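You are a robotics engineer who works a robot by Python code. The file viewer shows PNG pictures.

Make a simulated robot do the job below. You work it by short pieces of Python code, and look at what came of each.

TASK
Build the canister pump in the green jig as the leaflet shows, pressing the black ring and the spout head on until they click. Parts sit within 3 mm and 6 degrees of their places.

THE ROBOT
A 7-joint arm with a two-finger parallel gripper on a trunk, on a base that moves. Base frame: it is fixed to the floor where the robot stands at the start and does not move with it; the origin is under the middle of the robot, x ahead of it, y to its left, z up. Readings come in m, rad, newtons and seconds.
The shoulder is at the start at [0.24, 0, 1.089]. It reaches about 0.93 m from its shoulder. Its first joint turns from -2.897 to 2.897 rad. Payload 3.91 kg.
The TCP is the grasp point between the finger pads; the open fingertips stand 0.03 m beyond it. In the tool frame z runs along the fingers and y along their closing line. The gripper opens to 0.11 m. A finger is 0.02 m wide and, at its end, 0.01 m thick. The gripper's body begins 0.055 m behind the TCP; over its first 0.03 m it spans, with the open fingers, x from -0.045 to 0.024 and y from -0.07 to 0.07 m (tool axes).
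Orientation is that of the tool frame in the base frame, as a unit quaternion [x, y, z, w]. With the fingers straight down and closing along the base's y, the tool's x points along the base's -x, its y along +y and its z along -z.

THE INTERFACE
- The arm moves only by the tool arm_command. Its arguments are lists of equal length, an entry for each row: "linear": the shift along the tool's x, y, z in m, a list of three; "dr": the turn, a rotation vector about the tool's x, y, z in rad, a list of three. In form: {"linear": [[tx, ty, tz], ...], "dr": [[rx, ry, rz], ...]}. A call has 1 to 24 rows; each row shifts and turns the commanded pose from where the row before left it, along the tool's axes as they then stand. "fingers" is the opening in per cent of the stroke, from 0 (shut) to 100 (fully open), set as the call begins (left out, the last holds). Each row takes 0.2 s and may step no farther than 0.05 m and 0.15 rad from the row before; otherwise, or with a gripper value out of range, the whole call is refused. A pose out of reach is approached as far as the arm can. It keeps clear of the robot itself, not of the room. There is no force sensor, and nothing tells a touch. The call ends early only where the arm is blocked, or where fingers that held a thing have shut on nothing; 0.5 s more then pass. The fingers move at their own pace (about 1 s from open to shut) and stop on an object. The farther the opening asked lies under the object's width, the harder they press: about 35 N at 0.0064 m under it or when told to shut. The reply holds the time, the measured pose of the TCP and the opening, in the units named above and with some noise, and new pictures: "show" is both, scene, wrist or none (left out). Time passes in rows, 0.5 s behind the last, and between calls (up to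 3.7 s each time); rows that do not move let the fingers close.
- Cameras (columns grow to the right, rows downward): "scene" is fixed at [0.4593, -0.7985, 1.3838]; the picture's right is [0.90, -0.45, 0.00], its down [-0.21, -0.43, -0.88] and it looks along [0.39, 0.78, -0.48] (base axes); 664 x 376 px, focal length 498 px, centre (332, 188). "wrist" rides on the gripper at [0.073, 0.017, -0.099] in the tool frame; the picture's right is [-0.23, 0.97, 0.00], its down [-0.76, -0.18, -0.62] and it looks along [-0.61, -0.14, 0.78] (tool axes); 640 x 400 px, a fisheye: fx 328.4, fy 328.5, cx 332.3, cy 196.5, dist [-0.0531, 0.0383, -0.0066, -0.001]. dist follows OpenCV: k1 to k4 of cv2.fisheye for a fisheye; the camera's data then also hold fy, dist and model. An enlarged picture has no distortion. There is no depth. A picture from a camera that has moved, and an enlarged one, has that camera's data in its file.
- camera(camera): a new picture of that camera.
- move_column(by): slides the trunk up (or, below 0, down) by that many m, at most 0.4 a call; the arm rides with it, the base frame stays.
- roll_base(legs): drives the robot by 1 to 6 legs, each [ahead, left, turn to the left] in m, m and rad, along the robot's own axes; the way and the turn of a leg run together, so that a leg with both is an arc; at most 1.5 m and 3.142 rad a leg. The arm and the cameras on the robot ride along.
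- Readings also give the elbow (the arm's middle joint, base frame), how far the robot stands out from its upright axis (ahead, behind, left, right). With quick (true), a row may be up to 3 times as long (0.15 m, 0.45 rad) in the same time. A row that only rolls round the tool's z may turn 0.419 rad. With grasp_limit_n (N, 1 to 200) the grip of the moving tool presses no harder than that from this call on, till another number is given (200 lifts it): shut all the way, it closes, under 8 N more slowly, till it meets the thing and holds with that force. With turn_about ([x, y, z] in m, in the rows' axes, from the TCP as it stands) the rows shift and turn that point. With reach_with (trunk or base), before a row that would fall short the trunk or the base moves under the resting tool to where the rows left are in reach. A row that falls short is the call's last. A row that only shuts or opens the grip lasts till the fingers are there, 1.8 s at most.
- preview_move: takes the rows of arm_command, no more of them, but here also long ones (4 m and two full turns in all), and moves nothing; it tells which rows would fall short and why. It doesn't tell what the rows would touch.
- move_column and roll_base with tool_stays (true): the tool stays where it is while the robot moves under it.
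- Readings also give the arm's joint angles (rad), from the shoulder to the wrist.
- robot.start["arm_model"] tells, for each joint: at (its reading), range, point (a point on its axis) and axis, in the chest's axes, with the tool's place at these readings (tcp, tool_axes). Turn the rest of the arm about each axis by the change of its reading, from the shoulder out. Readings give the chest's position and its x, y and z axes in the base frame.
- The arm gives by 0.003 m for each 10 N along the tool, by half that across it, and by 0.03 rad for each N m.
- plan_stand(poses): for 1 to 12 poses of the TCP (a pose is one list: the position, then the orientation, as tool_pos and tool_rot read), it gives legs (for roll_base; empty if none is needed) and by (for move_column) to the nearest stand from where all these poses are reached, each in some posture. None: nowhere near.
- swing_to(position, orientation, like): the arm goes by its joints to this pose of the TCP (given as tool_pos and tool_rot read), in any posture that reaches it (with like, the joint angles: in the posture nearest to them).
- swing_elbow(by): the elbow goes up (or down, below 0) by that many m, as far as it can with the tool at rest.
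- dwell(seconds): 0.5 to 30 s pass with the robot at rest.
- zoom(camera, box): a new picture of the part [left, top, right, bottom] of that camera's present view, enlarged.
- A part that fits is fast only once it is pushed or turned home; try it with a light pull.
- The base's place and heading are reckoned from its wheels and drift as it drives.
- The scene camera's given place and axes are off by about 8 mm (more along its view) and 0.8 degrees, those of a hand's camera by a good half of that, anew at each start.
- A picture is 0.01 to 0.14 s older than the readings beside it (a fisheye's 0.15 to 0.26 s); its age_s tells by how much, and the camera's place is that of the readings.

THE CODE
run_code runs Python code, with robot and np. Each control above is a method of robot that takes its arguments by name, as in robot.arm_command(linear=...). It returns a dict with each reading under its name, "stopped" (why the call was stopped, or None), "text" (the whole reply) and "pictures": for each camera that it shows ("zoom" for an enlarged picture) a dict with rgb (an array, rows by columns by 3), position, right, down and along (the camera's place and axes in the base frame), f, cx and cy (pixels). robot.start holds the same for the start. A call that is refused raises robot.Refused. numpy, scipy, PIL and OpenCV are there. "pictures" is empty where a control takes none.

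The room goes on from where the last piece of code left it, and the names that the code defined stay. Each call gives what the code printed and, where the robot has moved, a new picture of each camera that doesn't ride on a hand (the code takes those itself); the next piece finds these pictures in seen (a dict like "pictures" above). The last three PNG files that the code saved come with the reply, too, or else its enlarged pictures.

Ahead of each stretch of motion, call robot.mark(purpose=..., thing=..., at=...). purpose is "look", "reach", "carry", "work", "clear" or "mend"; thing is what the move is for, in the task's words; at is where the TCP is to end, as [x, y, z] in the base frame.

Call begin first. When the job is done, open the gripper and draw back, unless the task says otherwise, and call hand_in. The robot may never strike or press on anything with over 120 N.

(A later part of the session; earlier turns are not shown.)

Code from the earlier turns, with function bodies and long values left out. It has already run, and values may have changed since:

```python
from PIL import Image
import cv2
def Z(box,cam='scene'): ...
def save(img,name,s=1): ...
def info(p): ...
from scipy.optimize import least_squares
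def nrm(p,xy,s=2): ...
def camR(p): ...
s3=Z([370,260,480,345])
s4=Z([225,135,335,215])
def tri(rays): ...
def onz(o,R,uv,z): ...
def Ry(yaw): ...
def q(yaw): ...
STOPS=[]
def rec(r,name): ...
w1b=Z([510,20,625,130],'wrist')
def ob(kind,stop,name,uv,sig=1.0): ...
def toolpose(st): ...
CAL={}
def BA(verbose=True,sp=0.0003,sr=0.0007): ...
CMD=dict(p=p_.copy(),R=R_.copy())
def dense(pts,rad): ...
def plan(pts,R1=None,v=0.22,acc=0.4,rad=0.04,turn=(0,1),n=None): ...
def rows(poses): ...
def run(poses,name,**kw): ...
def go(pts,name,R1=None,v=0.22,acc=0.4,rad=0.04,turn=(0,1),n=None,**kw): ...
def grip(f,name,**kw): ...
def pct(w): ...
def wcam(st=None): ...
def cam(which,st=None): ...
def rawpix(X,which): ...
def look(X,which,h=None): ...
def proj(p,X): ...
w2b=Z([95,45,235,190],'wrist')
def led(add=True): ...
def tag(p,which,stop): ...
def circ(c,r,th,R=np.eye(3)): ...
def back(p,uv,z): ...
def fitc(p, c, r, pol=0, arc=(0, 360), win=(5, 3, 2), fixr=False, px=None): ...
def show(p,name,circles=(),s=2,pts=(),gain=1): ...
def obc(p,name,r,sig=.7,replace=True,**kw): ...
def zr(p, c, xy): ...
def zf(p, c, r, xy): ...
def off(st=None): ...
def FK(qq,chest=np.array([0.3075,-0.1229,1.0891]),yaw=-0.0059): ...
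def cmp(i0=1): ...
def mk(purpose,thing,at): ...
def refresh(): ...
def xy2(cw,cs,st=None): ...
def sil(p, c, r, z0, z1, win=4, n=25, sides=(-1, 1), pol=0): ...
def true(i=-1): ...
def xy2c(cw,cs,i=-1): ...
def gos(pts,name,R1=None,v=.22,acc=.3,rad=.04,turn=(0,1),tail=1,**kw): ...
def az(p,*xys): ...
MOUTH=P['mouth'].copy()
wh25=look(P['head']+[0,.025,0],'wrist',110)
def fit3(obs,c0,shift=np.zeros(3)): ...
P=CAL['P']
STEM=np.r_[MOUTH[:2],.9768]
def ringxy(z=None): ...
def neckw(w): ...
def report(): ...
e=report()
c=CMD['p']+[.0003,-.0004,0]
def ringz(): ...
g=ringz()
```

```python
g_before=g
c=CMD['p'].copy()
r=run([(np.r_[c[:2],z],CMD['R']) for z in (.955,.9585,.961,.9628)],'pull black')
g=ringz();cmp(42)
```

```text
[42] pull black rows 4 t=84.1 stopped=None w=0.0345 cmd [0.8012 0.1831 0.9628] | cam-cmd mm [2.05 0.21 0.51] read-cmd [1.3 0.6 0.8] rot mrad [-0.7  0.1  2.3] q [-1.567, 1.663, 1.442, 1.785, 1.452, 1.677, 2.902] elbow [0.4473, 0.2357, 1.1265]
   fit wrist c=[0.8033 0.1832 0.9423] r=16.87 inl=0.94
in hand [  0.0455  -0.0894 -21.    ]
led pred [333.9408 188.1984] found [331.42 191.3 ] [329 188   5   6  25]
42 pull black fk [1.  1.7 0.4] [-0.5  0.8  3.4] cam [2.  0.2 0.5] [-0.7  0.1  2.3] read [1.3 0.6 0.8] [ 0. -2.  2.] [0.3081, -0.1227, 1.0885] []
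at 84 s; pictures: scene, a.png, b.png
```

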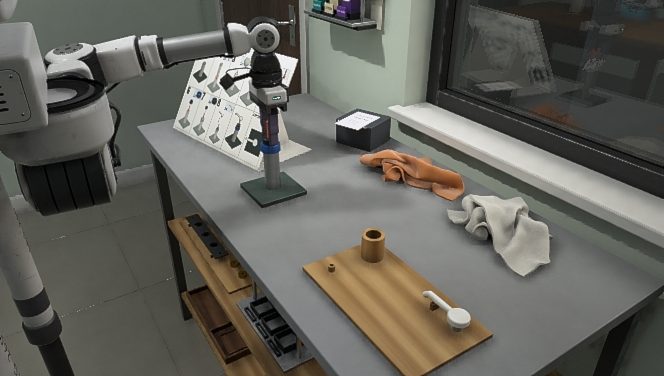

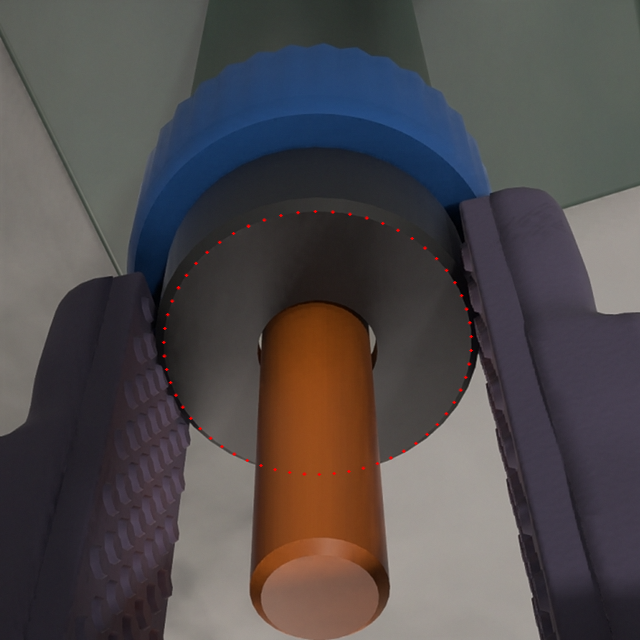

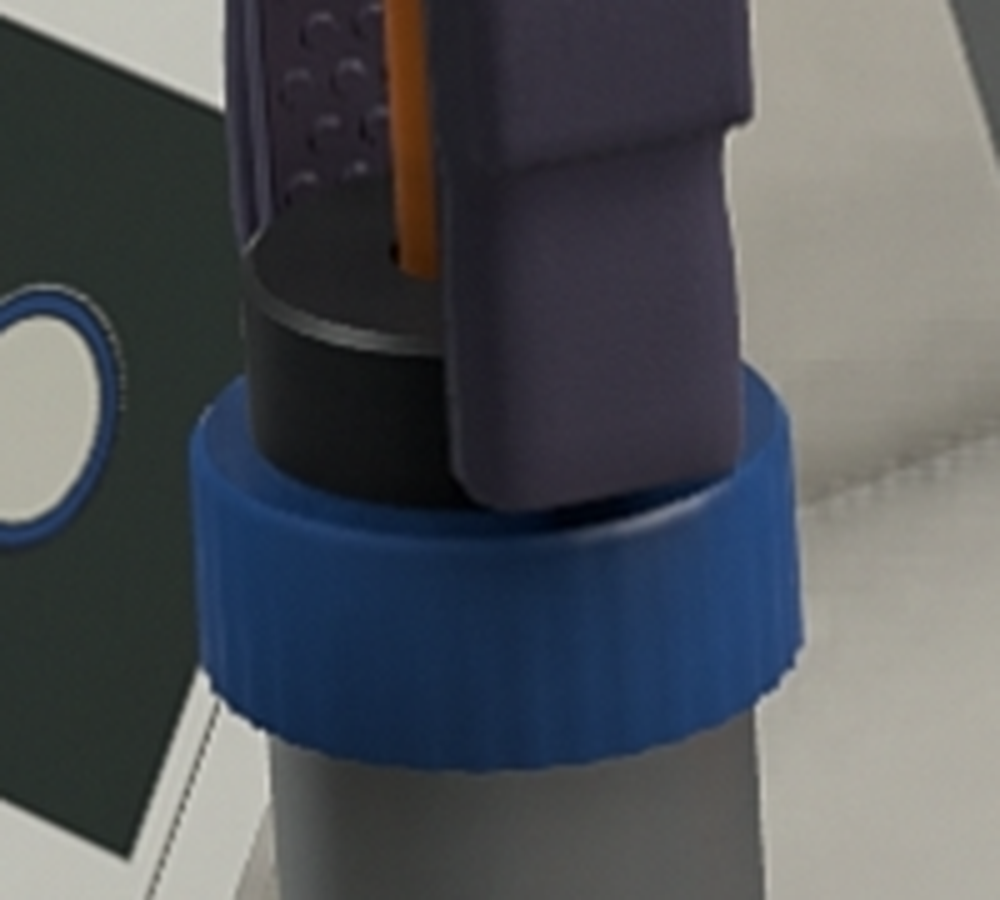

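```python
def rayd(p,xy):
    o,R=cam(p['which'],STOPS[p['stop']]);d=R@np.r_[nrm(p,xy),1]
    if p['which']=='wrist': o=o+CAL['st'].get(p['stop'],np.zeros(6))[:3]
    return o,d/np.linalg.norm(d)
def axplane(p,e1,e2):
    ns_=[]
    for a,b in (e1,e2):
        n=np.cross(rayd(p,a)[1],rayd(p,b)[1]);ns_.append(n/np.linalg.norm(n))
    n=ns_[0]+ns_[1];return rayd(p,e1[0])[0],n/np.linalg.norm(n)
pl=[axplane(wh25,((520,501),(955,396)),((545,597),(985,494))),axplane(s3,((905,428),(715,274)),((865,465),(697,330))),axplane(w2b,((570,930),(845,826)),((610,992),(865,903)))]
N=np.array([n for o,n in pl]);u,sv,vt=np.linalg.svd(N);d=vt[-1]*np.sign(vt[-1][1]);print(sv,d,np.degrees(np.arctan2(-d[0],d[1])))
print(np.linalg.lstsq(np.r_[N,[d]],[n@o for o,n in pl]+[d@P['head']],rcond=None)[0],P['head'])
for a,b in (('jN','jL'),('jR','jF')): v=P[b]-P[a];print(np.degrees(np.arctan2(-v[0],v[1])),np.linalg.norm(v))
for a,b in (('jN','jR'),('jL','jF'),('bA','bB')): v=P[b]-P[a];print(np.degrees(np.arctan2(v[1],v[0])),np.linalg.norm(v))
gh=look(P['head']+[0,.02,-.01],'scene');H=P['head']
show(gh,'a.png',[(H-[0,0,.002],.0179),(H-[0,0,.0095],.0179),(np.r_[H[:2],.8085],.0095)])
# rectify the leaflet from the first pictures
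import os;fs=sorted(f for f in os.listdir('.') if f.endswith('zoom.png'));print(fs[:14])
im=np.array(Image.open(fs[5]).convert('RGB'));print(im.shape)
src=np.float32([[350,5],[1080,292],[933,708],[232,353]])/2;dst=np.float32([[20,20],[1420,20],[1420,520],[20,520]])
save(cv2.warpPerspective(im,cv2.getPerspectiveTransform(src,dst),(1440,540),flags=cv2.INTER_CUBIC),'b.png')
```

```text
[1.6901 0.3788 0.0128] [-0.0987  0.9951  0.0013] 5.666824106006799
[ 0.8959 -0.3786  0.8295] [ 0.8952 -0.3787  0.835 ]
6.104515539642996 0.11856756495016596
5.891371805661917 0.11804697110880978
5.8726662216736685 0.11795243322122027
5.62117927711522 0.11839482444900035
5.456072125892811 0.16822888038303382
[]
Traceback (most recent call last):
  File "code53", line 19, in <module>
    im=np.array(Image.open(fs[5]).convert('RGB'));print(im.shape)
                           ~~^^^
IndexError: list index out of range
at 84 s; pictures: a.png
```

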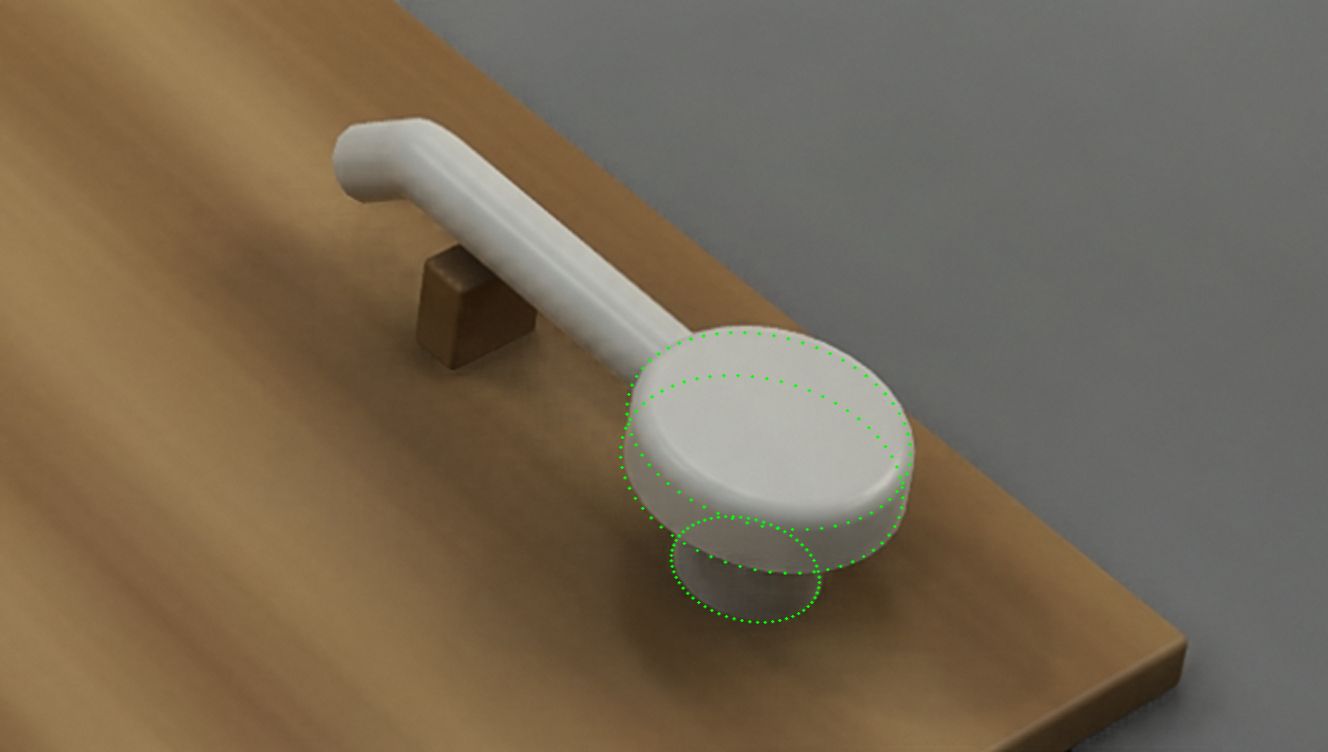

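```python
c=CMD['p'].copy()
r=run([(np.r_[c[:2],z],CMD['R']) for z in (.961,.9592,.9582)],'reseat pump')
mk('clear','black ring',[c[0],c[1],1.03])
r=grip(pct(.052),'release black')
w=look(MOUTH+[0,0,.014],'wrist',90);g=look(MOUTH+[0,0,.015],'scene');led()
rw,_=fitc(w,np.r_[toolpose(STOPS[-1])[0][:2],.9386],.0168,arc=(-100,100),win=(10,3,2))
tw,_=fitc(w,np.r_[rw[:2],.9768],.005,arc=(-120,120),win=(9,3,2),pol=-1)
show(w,'a.png');show(g,'b.png');w44=w
```

```text
[43] reseat pump rows 3 t=85.0 stopped=None w=0.0345 cmd [0.8012 0.1831 0.9582] | cam-cmd mm [1.98 1.41 0.12] read-cmd [1.1 1.6 1. ] rot mrad [-0.3 -1.6  0.3] q [-1.567, 1.658, 1.447, 1.787, 1.459, 1.672, 2.902] elbow [0.448, 0.2335, 1.1243]
[44] release black rows 1 t=85.8 stopped=None w=0.0513 cmd [0.8012 0.1831 0.9582] | cam-cmd mm [ 2.14  1.41 -1.23] read-cmd [ 3.1  1.9 -0.2] rot mrad [-2.7 -1.7  3.5] q [-1.569, 1.655, 1.449, 1.789, 1.461, 1.669, 2.902] elbow [0.4459, 0.2381, 1.1232]
led pred [333.5451 186.3519] found [332.0926 186.7593] [329 184   6   6  27]
   fit wrist c=[0.803  0.1843 0.9386] r=16.80 inl=0.90
   fit wrist c=[0.8034 0.1841 0.9768] r=5.02 inl=0.88
at 86 s; pictures: scene, a.png, b.png
```

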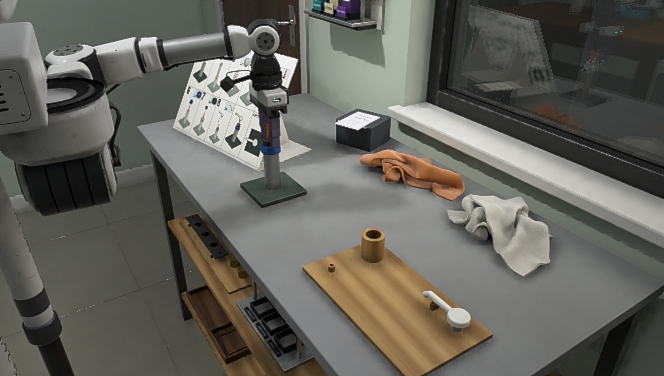

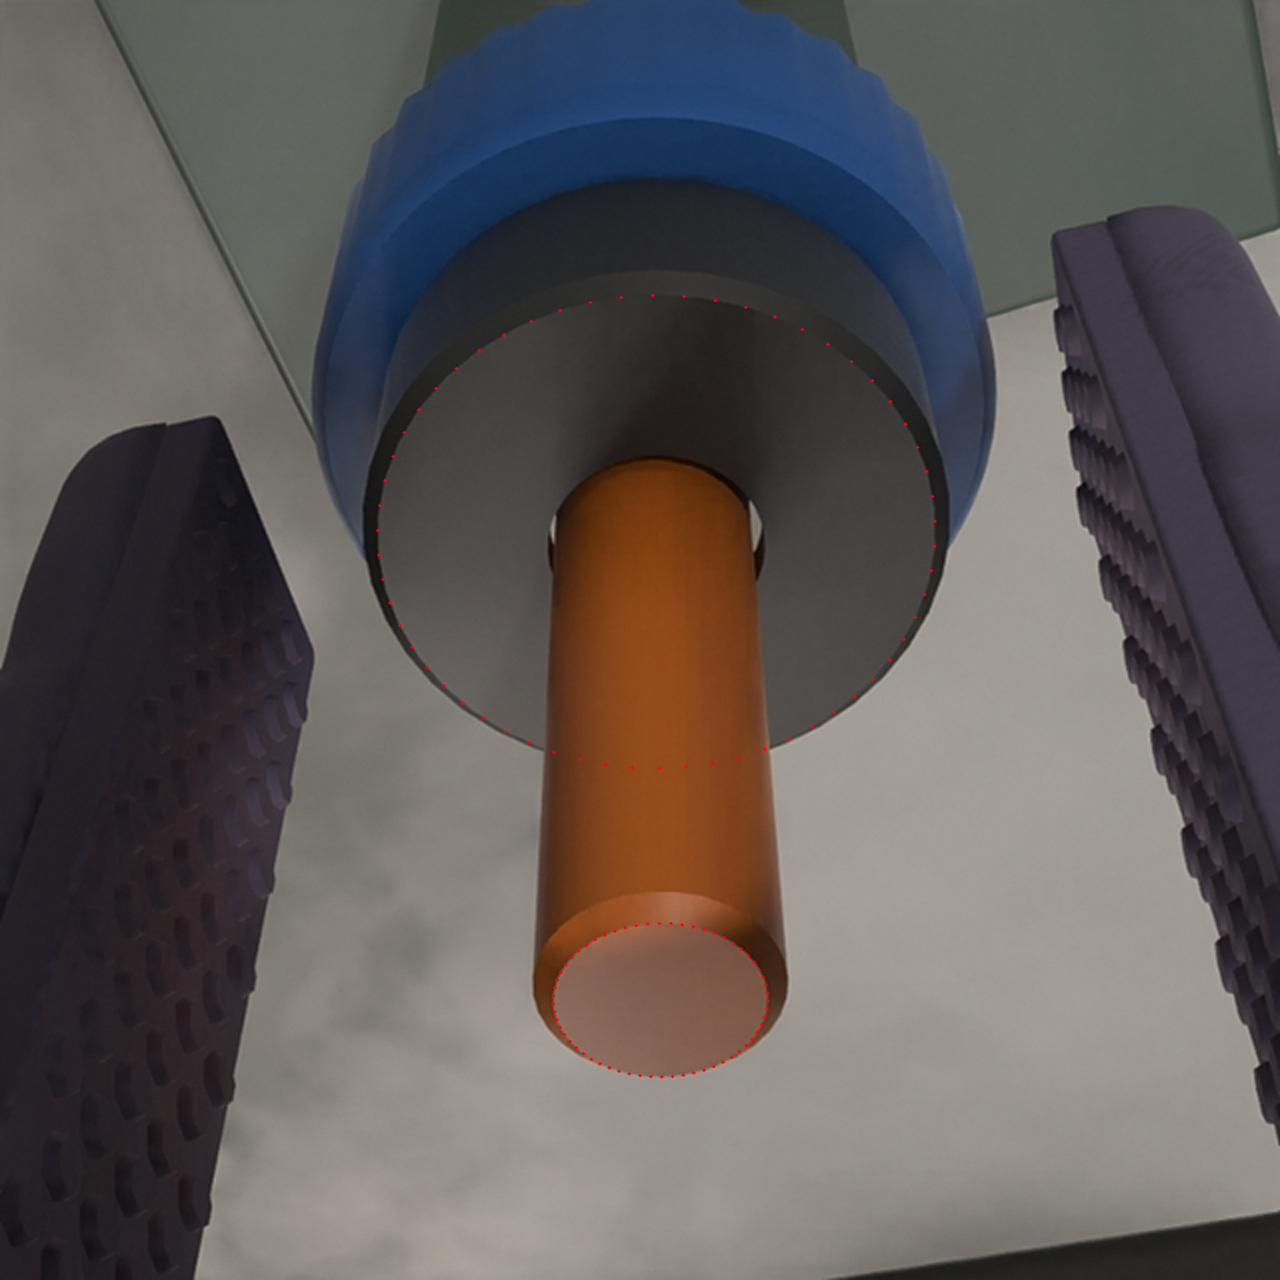

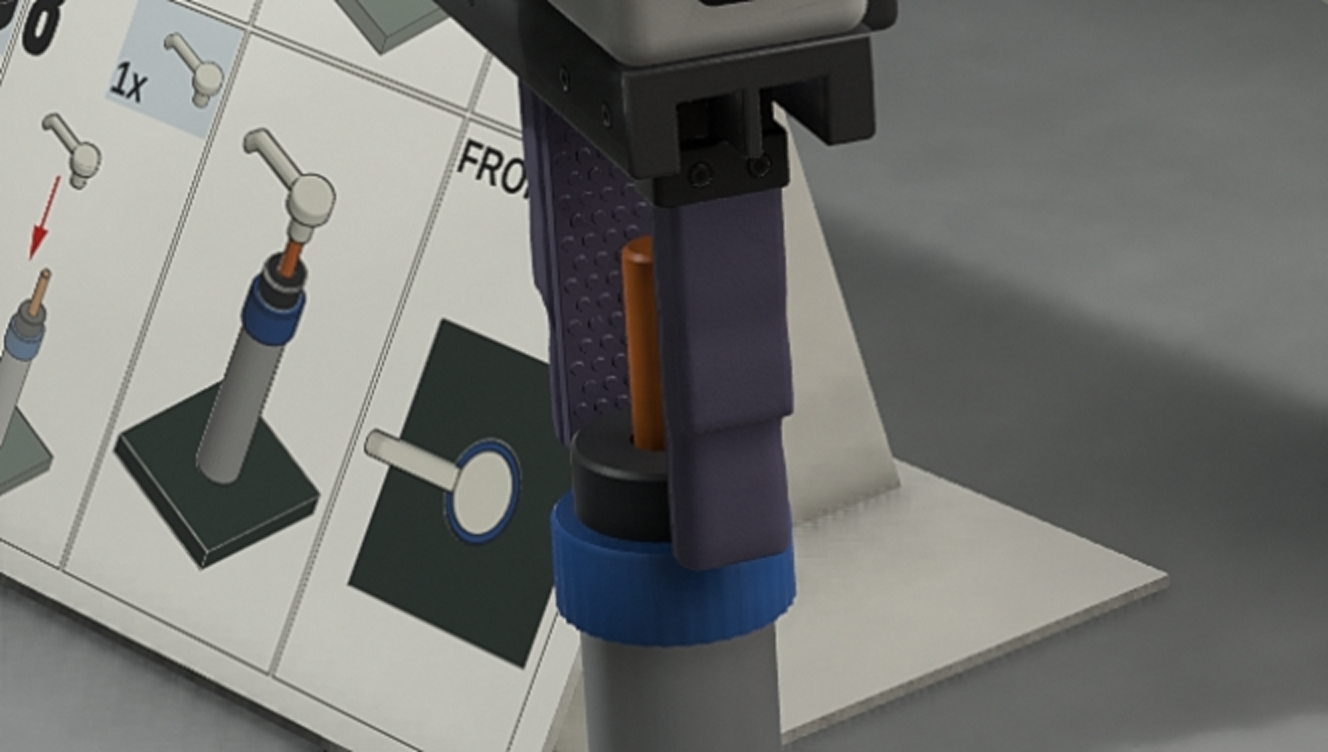

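```python
c=CMD['p'].copy();H=P['head'].copy();RH=Ry(np.radians(95.7));mk('reach','spout head',[H[0],H[1],.851]);t=H[:2]+[-.0005,0]
ps=plan([[c[0],c[1],1.052],[*t,.97],[*t,.877]],RH,v=.245,acc=.3,rad=[.035,.045],turn=(.2,.85));ps+=[ps[-1]]
pv=robot.preview_move(**rows(ps))['text'];print(pv)
assert 'every row' in pv
r=run(ps,'above head')
w=look(H,'wrist',85);g=look(H,'scene');gj4=look(MOUTH+[0,0,.015],'scene')
hw,_=fitc(w,H-[0,0,.0092],.0179,arc=(-60,60),win=(14,4,2),fixr=True)
show(w,'a.png',[(H,.0165)]);
def padc(st=None):
    st=STOPS[-1] if st is None else st;p,R=toolpose(st);a,b,c=CAL['pad'];return [p+R@[sx*a,sy*(st['w']/2+b),c] for sx in(1,-1) for sy in (1,-1)]
show(g,'b.png',pts=padc());show(gj4,'c.png');cmp(45)
```

```text
every row is in reach
[45] above head rows 21 t=90.2 stopped=None w=0.0513 cmd [ 0.8947 -0.3787  0.877 ] | cam-cmd mm [2.61 0.94 1.08] read-cmd [2.5 0.5 2.1] rot mrad [-0.6 -2.1  0.1] q [-0.304, 1.787, 1.798, 1.609, 1.36, 1.34, 0.209] elbow [0.7553, -0.0505, 1.159]
   fit wrist c=[ 0.8963 -0.3799  0.8258] r=17.90 inl=0.66
45 above head fk [2.3 1.  1.5] [ 0.  -2.4  0.3] cam [2.6 0.9 1.1] [-0.6 -2.1  0.1] read [2.5 0.5 2.1] [ 0.1 -2.8  2.4] [0.3086, -0.1231, 1.0889] []
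at 90 s; pictures: scene, a.png, b.png, c.png
```

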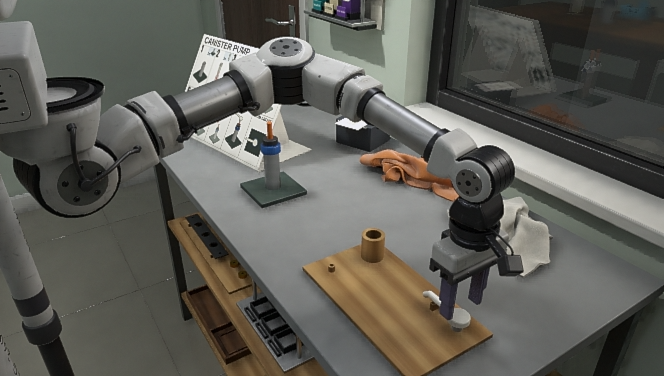

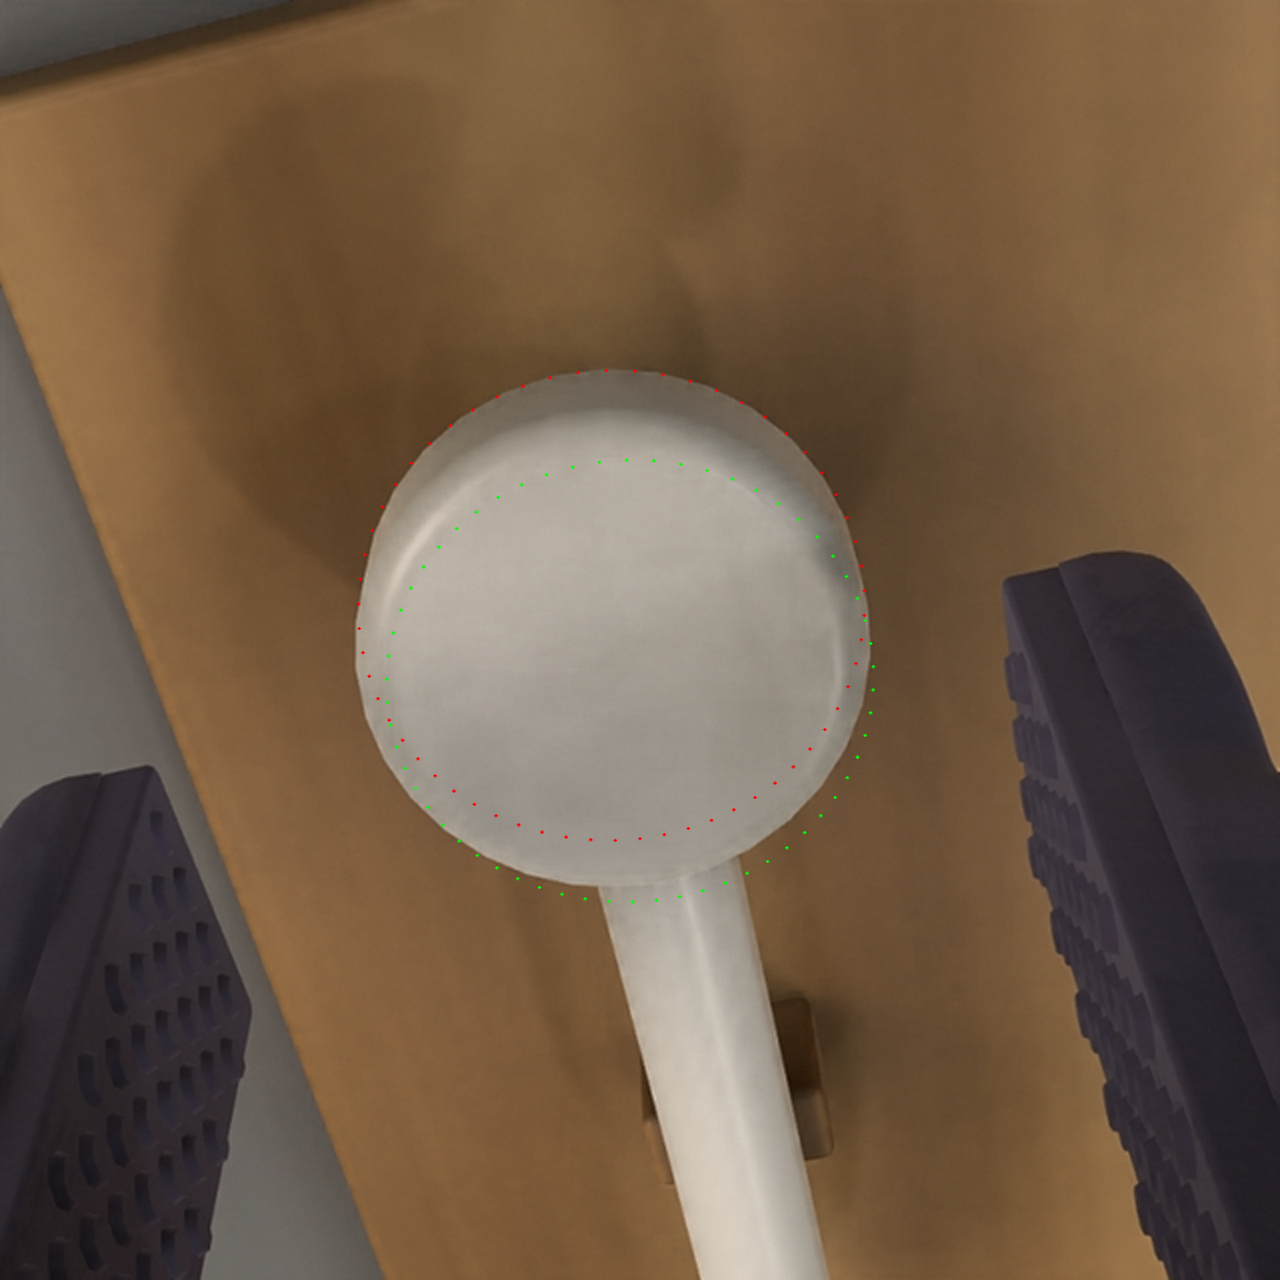

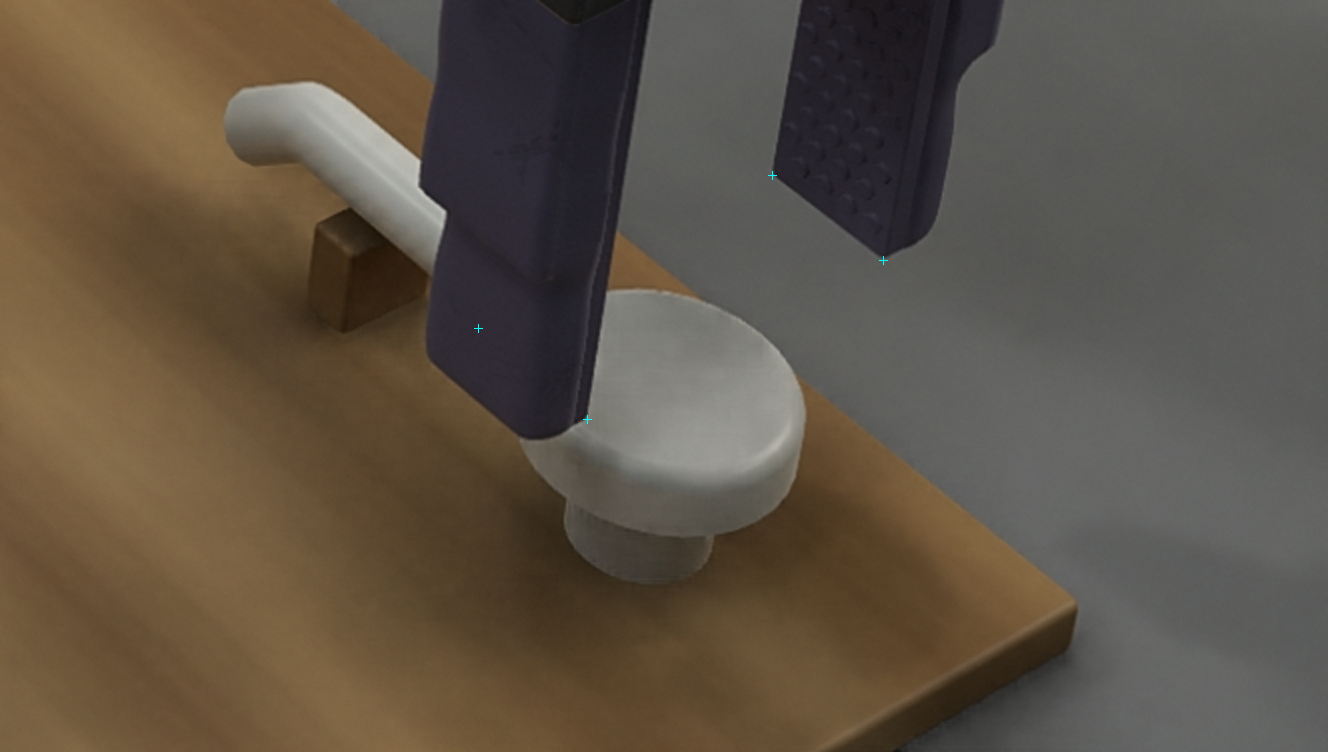

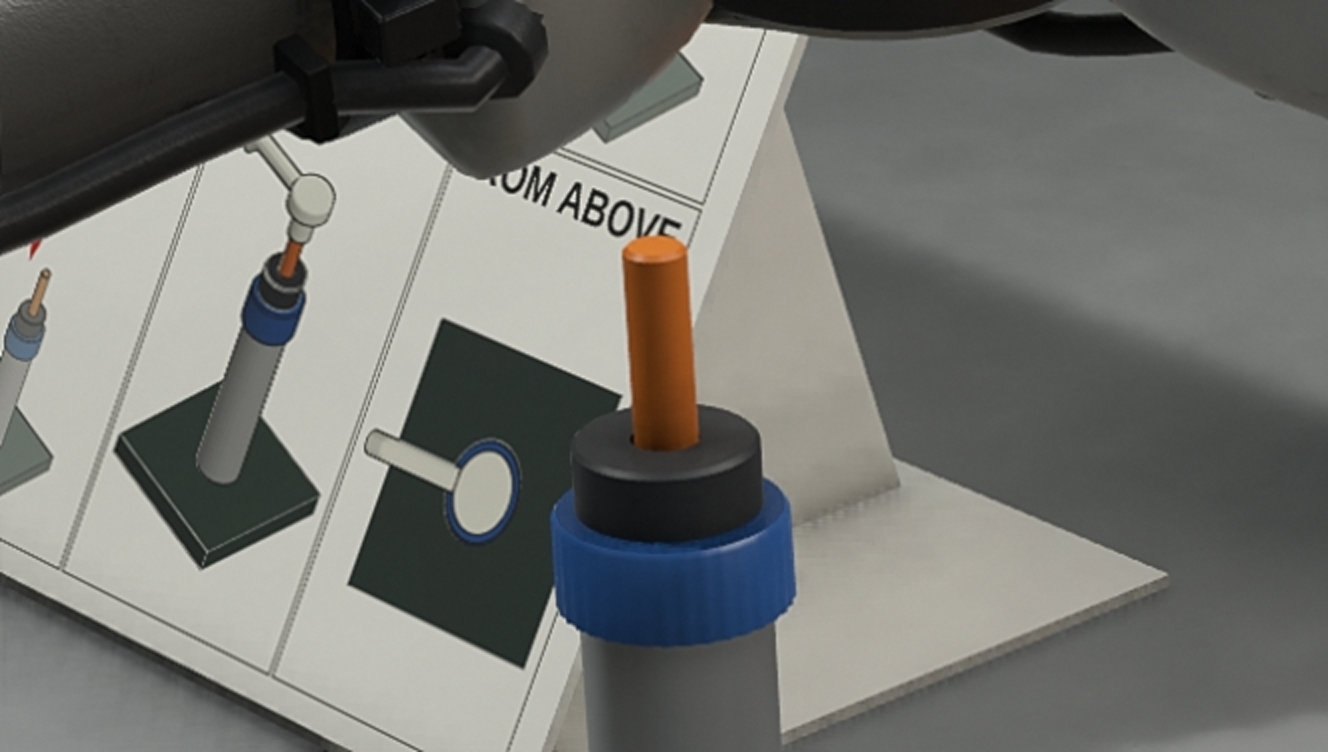

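```python
ts=sil(gj4,MOUTH,.0059,.962,.974);rs=sil(gj4,MOUTH,.01765,.928,.936,win=4);print(zr(gj4,MOUTH,(655,246)),zr(gj4,MOUTH,(666,438)))
d=np.r_[hw[:2],.851]-toolpose(STOPS[-1])[0];print(d)
r=gos([CMD['p']+d*[.6,.8,1]],'at head',acc=.12,tail=0,fingers=pct(.047))
w=look(H,'wrist',85);hw,_=fitc(w,hw,.0179,arc=(-70,70),win=(16,4,2),fixr=True,pol=-1);rel=hw-toolpose(STOPS[-1])[0];print('rel',rel*1000);show(w,'a.png',s=1)
if np.abs(rel[:2]).max()<.002:
    r=grip(0,'grip head')
    w=look(H,'wrist',85);hw,_=fitc(w,hw,.0179,arc=(-70,70),win=(14,4,2),fixr=True,pol=-1);print('rel',(hw-toolpose(STOPS[-1])[0])*1000);show(w,'b.png');show(look(H,'scene'),'c.png',pts=padc())
```

```text
sil scene c=[0.8027 0.1834] r=5.92
   sil scene c=[0.8026 0.1835] r=17.55
(np.float64(0.9769), -0.34) (np.float64(0.9386), -0.64)
[-0.0011 -0.0021 -0.0271]
[46] at head rows 5 t=91.5 stopped=None w=0.0464 cmd [ 0.8941 -0.3804  0.8499] | cam-cmd mm [2.55 1.29 0.61] read-cmd [1.3 2.7 1. ] rot mrad [ 0.1 -3.1 -2.2] q [-0.295, 1.751, 1.834, 1.609, 1.398, 1.306, 0.197] elbow [0.7577, -0.051, 1.1439]
   fit wrist c=[ 0.8964 -0.3798  0.8258] r=17.90 inl=0.48
rel [ -0.2135  -0.731  -24.7347]
[47] grip head rows 1 t=92.3 stopped=None w=0.0341 cmd [ 0.8941 -0.3804  0.8499] | cam-cmd mm [2.46 1.37 0.7 ] read-cmd [1.2 2.7 1.1] rot mrad [-0.2 -3.3 -2.1] q [-0.295, 1.751, 1.834, 1.609, 1.398, 1.304, 0.197] elbow [0.7587, -0.0556, 1.1436]
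   fit wrist c=[ 0.8966 -0.3795  0.8258] r=17.90 inl=0.86
rel [  0.0369  -0.4502 -24.8194]
at 92 s; pictures: scene, a.png, b.png, c.png
```

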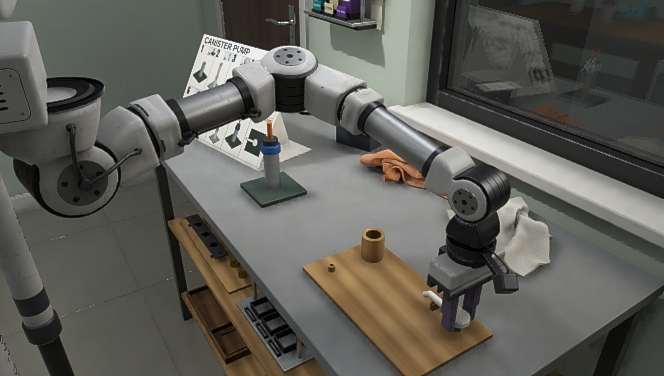

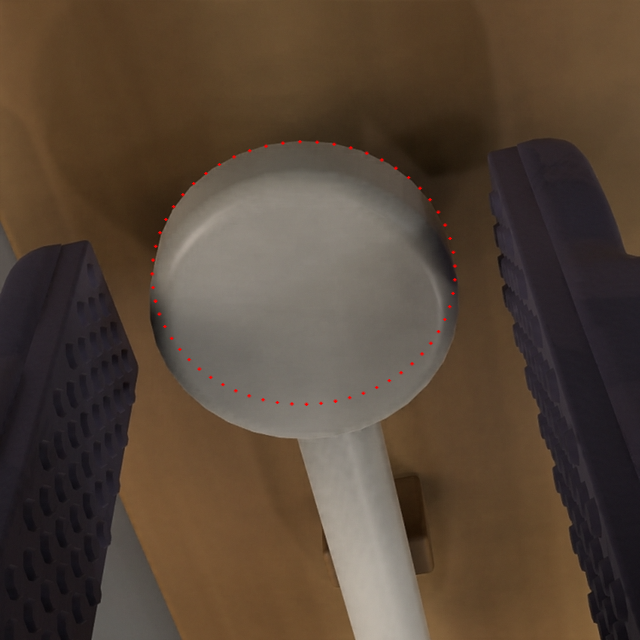

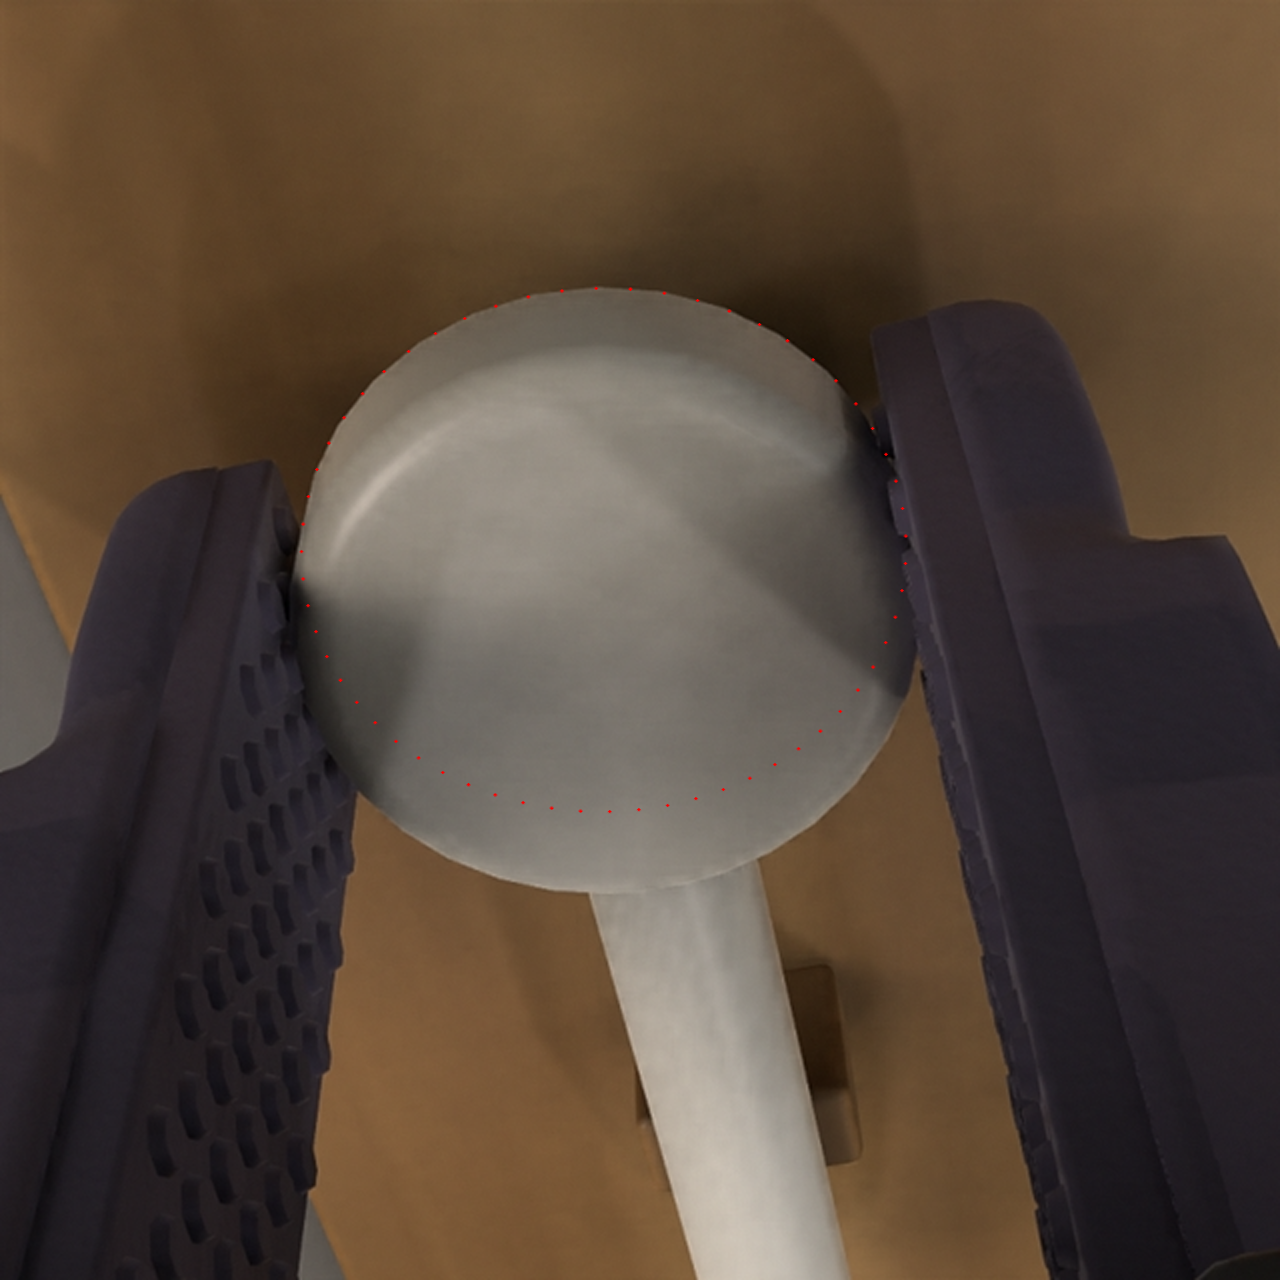

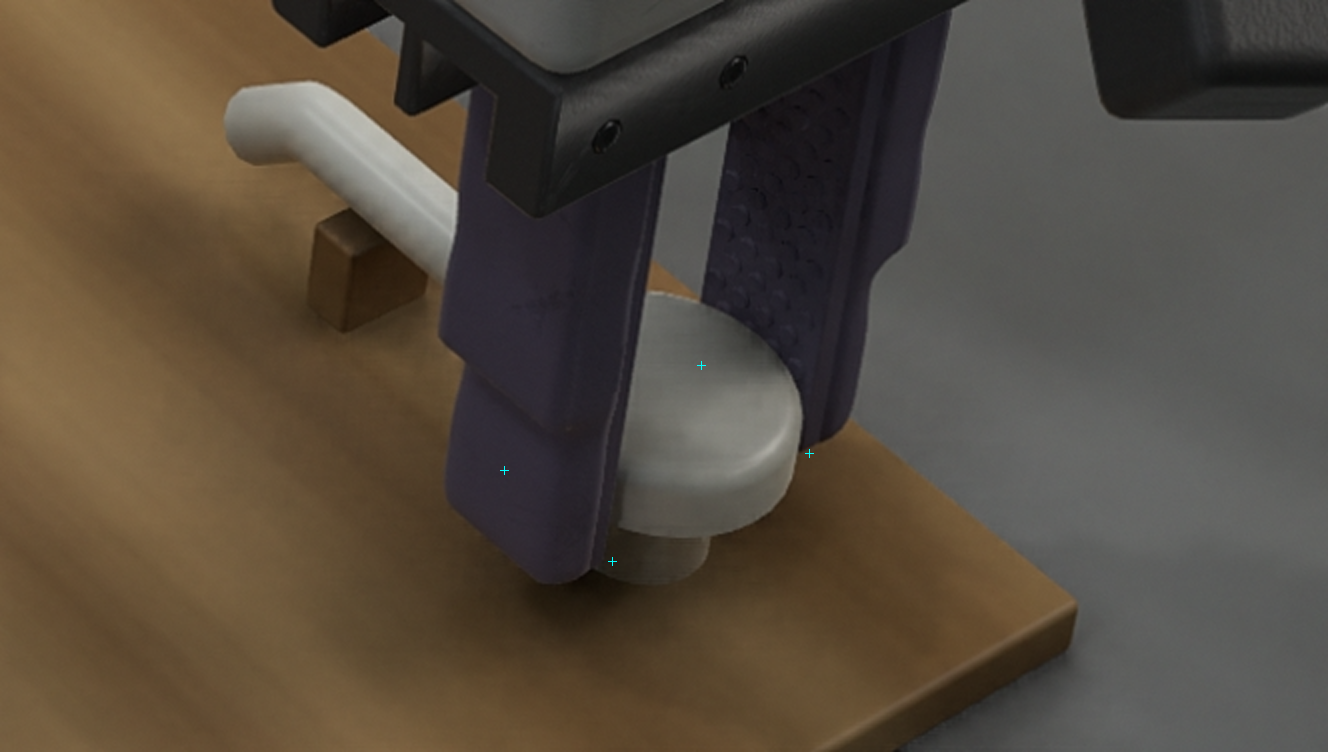

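```python
Lf,_=tri([rayd(w1b,(866,657)),rayd(s4,(459,336))]);print('leaflet corner',Lf)
assert Lf[1]>.285
c=CMD['p'].copy();t=np.array([.8016,.1830]);mk('carry','spout head',[t[0],t[1],1.005])
ps=plan([[c[0],c[1],.96],[t[0]+.025,t[1]-.2,1.058],[*t,1.058],[*t,1.0245]],Ry(np.radians(95.9)),v=.24,acc=.25,rad=[.07,.13,.025]);ps+=[ps[-1]]
pv=robot.preview_move(**rows(ps))['text'];print(pv);assert 'every row' in pv
r=run(ps,'head above stem')
def headrep():
    p=toolpose(STOPS[-1])[0];w=look(STEM,'wrist',95);g=look(STEM,'scene')
    hw,_=fitc(w,p+[0,-.0005,-.0248],.0179,arc=(-70,70),win=(8,4,2),fixr=True)
    rw,_=fitc(w,[.8027,.1837,.9386],.0168,arc=(-80,80),win=(9,4,2),fixr=True)
    zb=p[2]-.0425
    ss=sil(g,p,.0095,zb+.002,zb+.008,win=6);ts=sil(g,STEM,.0059,.948,min(.972,zb-.007),win=5)
    print('head-tool',(hw-p)*1000,'head-ring (wrist)',(hw-rw)[:2]*1000,'socket-stem lateral',(xy2(rw+[.05,0,0],ss)-xy2(rw+[.05,0,0],ts))@[.943,-.33]*1000)
    show(w,'a.png');show(g,'b.png',pts=g['pts']+padc());return w,g,hw,rw,ss,ts
w,g,hw,rw,ss,ts=headrep();cmp(48)
```

```text
leaflet corner [0.8052 0.3018 0.8009]
every row is in reach
[48] head above stem rows 21 t=96.6 stopped=None w=0.0338 cmd [0.8016 0.183  1.0245] | cam-cmd mm [3.25 0.26 1.15] read-cmd [2.8 2.  1.5] rot mrad [ 0.4 -2.1 -4.5] q [-1.562, 1.801, 1.4, 1.73, 1.314, 1.696, 1.26] elbow [0.4481, 0.2294, 1.1773]
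   fit wrist c=[0.8049 0.1828 1.0008] r=17.90 inl=0.90
   fit wrist c=[0.804  0.182  0.9386] r=16.80 inl=0.57
   sil scene c=[0.8042 0.1835] r=9.44
   sil scene c=[0.8027 0.1834] r=5.94
head-tool [  0.0744  -0.4476 -24.8   ] head-ring (wrist) [0.8857 0.7965] socket-stem lateral 1.2999578270677556
48 head above stem fk [2.7 1.6 0.9] [-0.8 -2.2 -2.4] cam [3.3 0.3 1.1] [ 0.4 -2.1 -4.5] read [2.8 2.  1.5] [ 0.1 -2.8 -2.6] [0.3087, -0.1224, 1.0878] []
at 97 s; pictures: scene, a.png, b.png
```

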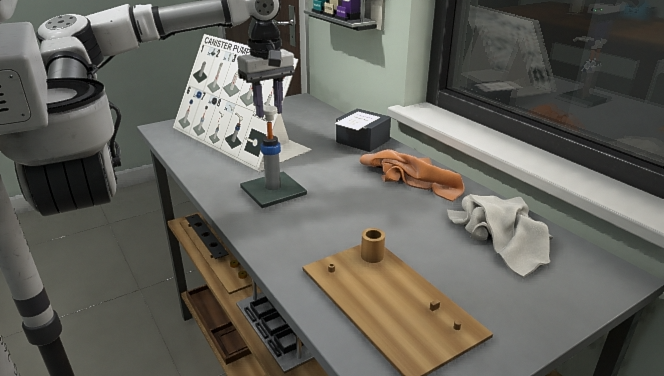

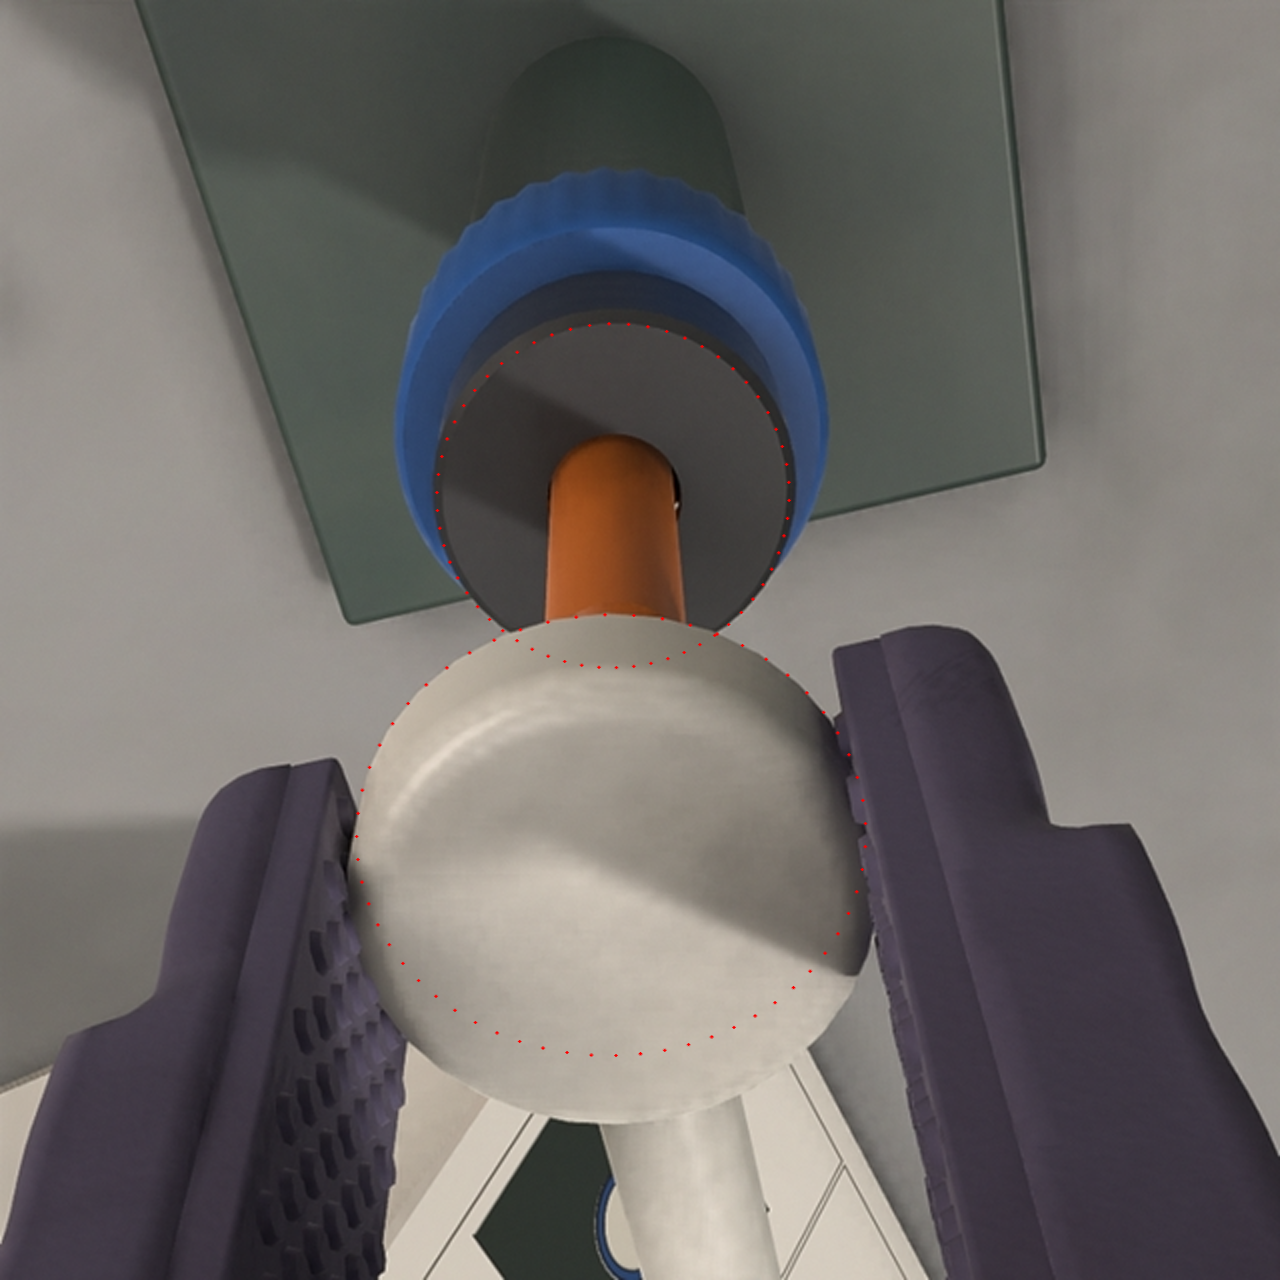

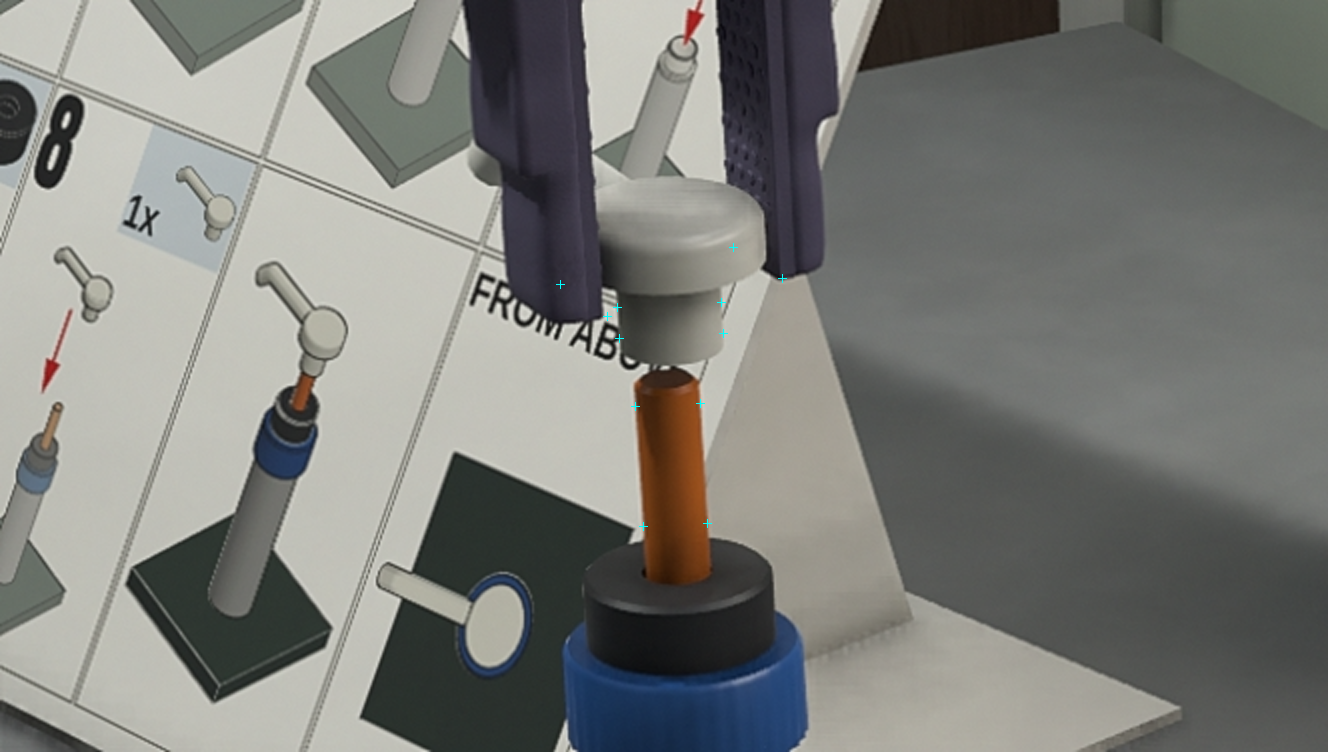

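```python
refresh()
def headerr():
    p=toolpose(STOPS[-1])[0];w=look(STEM-[0,0,.01],'wrist',70);g=look(STEM,'scene')
    hw,_=fitc(w,p+[0,-.0005,-.0248],.0179,arc=(-70,70),win=(8,4,2),fixr=True)
    rw,_=fitc(w,np.r_[p[:2]-[.0006,.0008],.9386],.0168,arc=(-110,110),win=(8,4,2),fixr=True)
    rs3,_=fitc(g,[.8026,.1835,.9386],.0168,arc=[(100,150),(210,260),(-80,80)],win=(2,2,1.5),fixr=True)
    hs,_=fitc(g,np.r_[rs3[:2]+(hw-rw)[:2],hw[2]],.0179,arc=(-45,85),win=(4,3,2),fixr=True)
    zb=p[2]-.0425;ss=sil(g,p,.0095,zb+.002,zb+.008,win=6);ts=sil(g,STEM,.0059,.948,min(.972,zb-.007),win=5)
    ow=wcam()[0];os_=CAL['ps'];ring=os_+(rs3-os_)*(.1835-os_[1])/(rs3[1]-os_[1])
    def perp(X,o,d): d=d/np.linalg.norm(d);v=X-o;return v-d*(v@d)
    f=least_squares(lambda x:np.r_[perp(ring,ow+x[3:],rw-ow)/.0001,perp(x[:3],ow+x[3:],hw-ow)/.0001,perp(x[:3],os_,hs-os_)/.0002,(x[2]-x[5]-hw[2])/.0005,x[3:]/.0012],np.r_[hw,0,0,0],x_scale=.001)
    print('ring',ring,'head-ring',(f.x[:3]-ring)*1000,'tool shift',f.x[3:]*1000,'cost',2*f.cost,'socket-stem lateral',(ss-ts)@[.943,-.33]*1000)
    show(w,'a.png',s=1);show(g,'b.png');return (f.x[:2]-ring[:2])-[.0001,-.0002]
e=headerr();print(e*1000)
A=STOPS[47]['img']['rgb'][130:300,260:420];B_=STOPS[48]['img']['rgb'][130:300,260:420];save(np.hstack([A,B_]),'c.png',4)
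o,n=axplane(w,((600,1122),(645,1278)),((738,1096),(778,1278)));d=np.cross(n,[0,0,1]);d*=np.sign(d[1]);print('spout',np.degrees(np.arctan2(-d[0],d[1])))
X=back(w,np.array([[135,0],[345,618],[1004,0],[1046,458]])/2,.812)
for v in (X[1]-X[0],X[3]-X[2]): print('jig side',np.degrees(np.arctan2(-v[0],v[1])))
```

```text
settle [0. 0. 0.]
   fit wrist c=[0.8049 0.1828 1.0008] r=17.90 inl=0.84
   fit wrist c=[0.8042 0.1819 0.9386] r=16.80 inl=0.47
   fit scene c=[0.8025 0.1839 0.9386] r=16.80 inl=0.90
   fit scene c=[0.8036 0.181  1.0008] r=17.90 inl=0.89
   sil scene c=[0.8042 0.1835] r=9.44
   sil scene c=[0.8027 0.1834] r=5.94
ring [0.8024 0.1835 0.9388] head-ring [ 1.3024  1.1132 61.0295] tool shift [-1.4868  1.9816 -1.1463] cost 55.28279503662451 socket-stem lateral 1.452083717112241
[1.2024 1.3132]
spout 4.986944328330639
jig side 5.889345808315046
jig side 5.725870667036666
at 97 s; pictures: a.png, b.png, c.png
```

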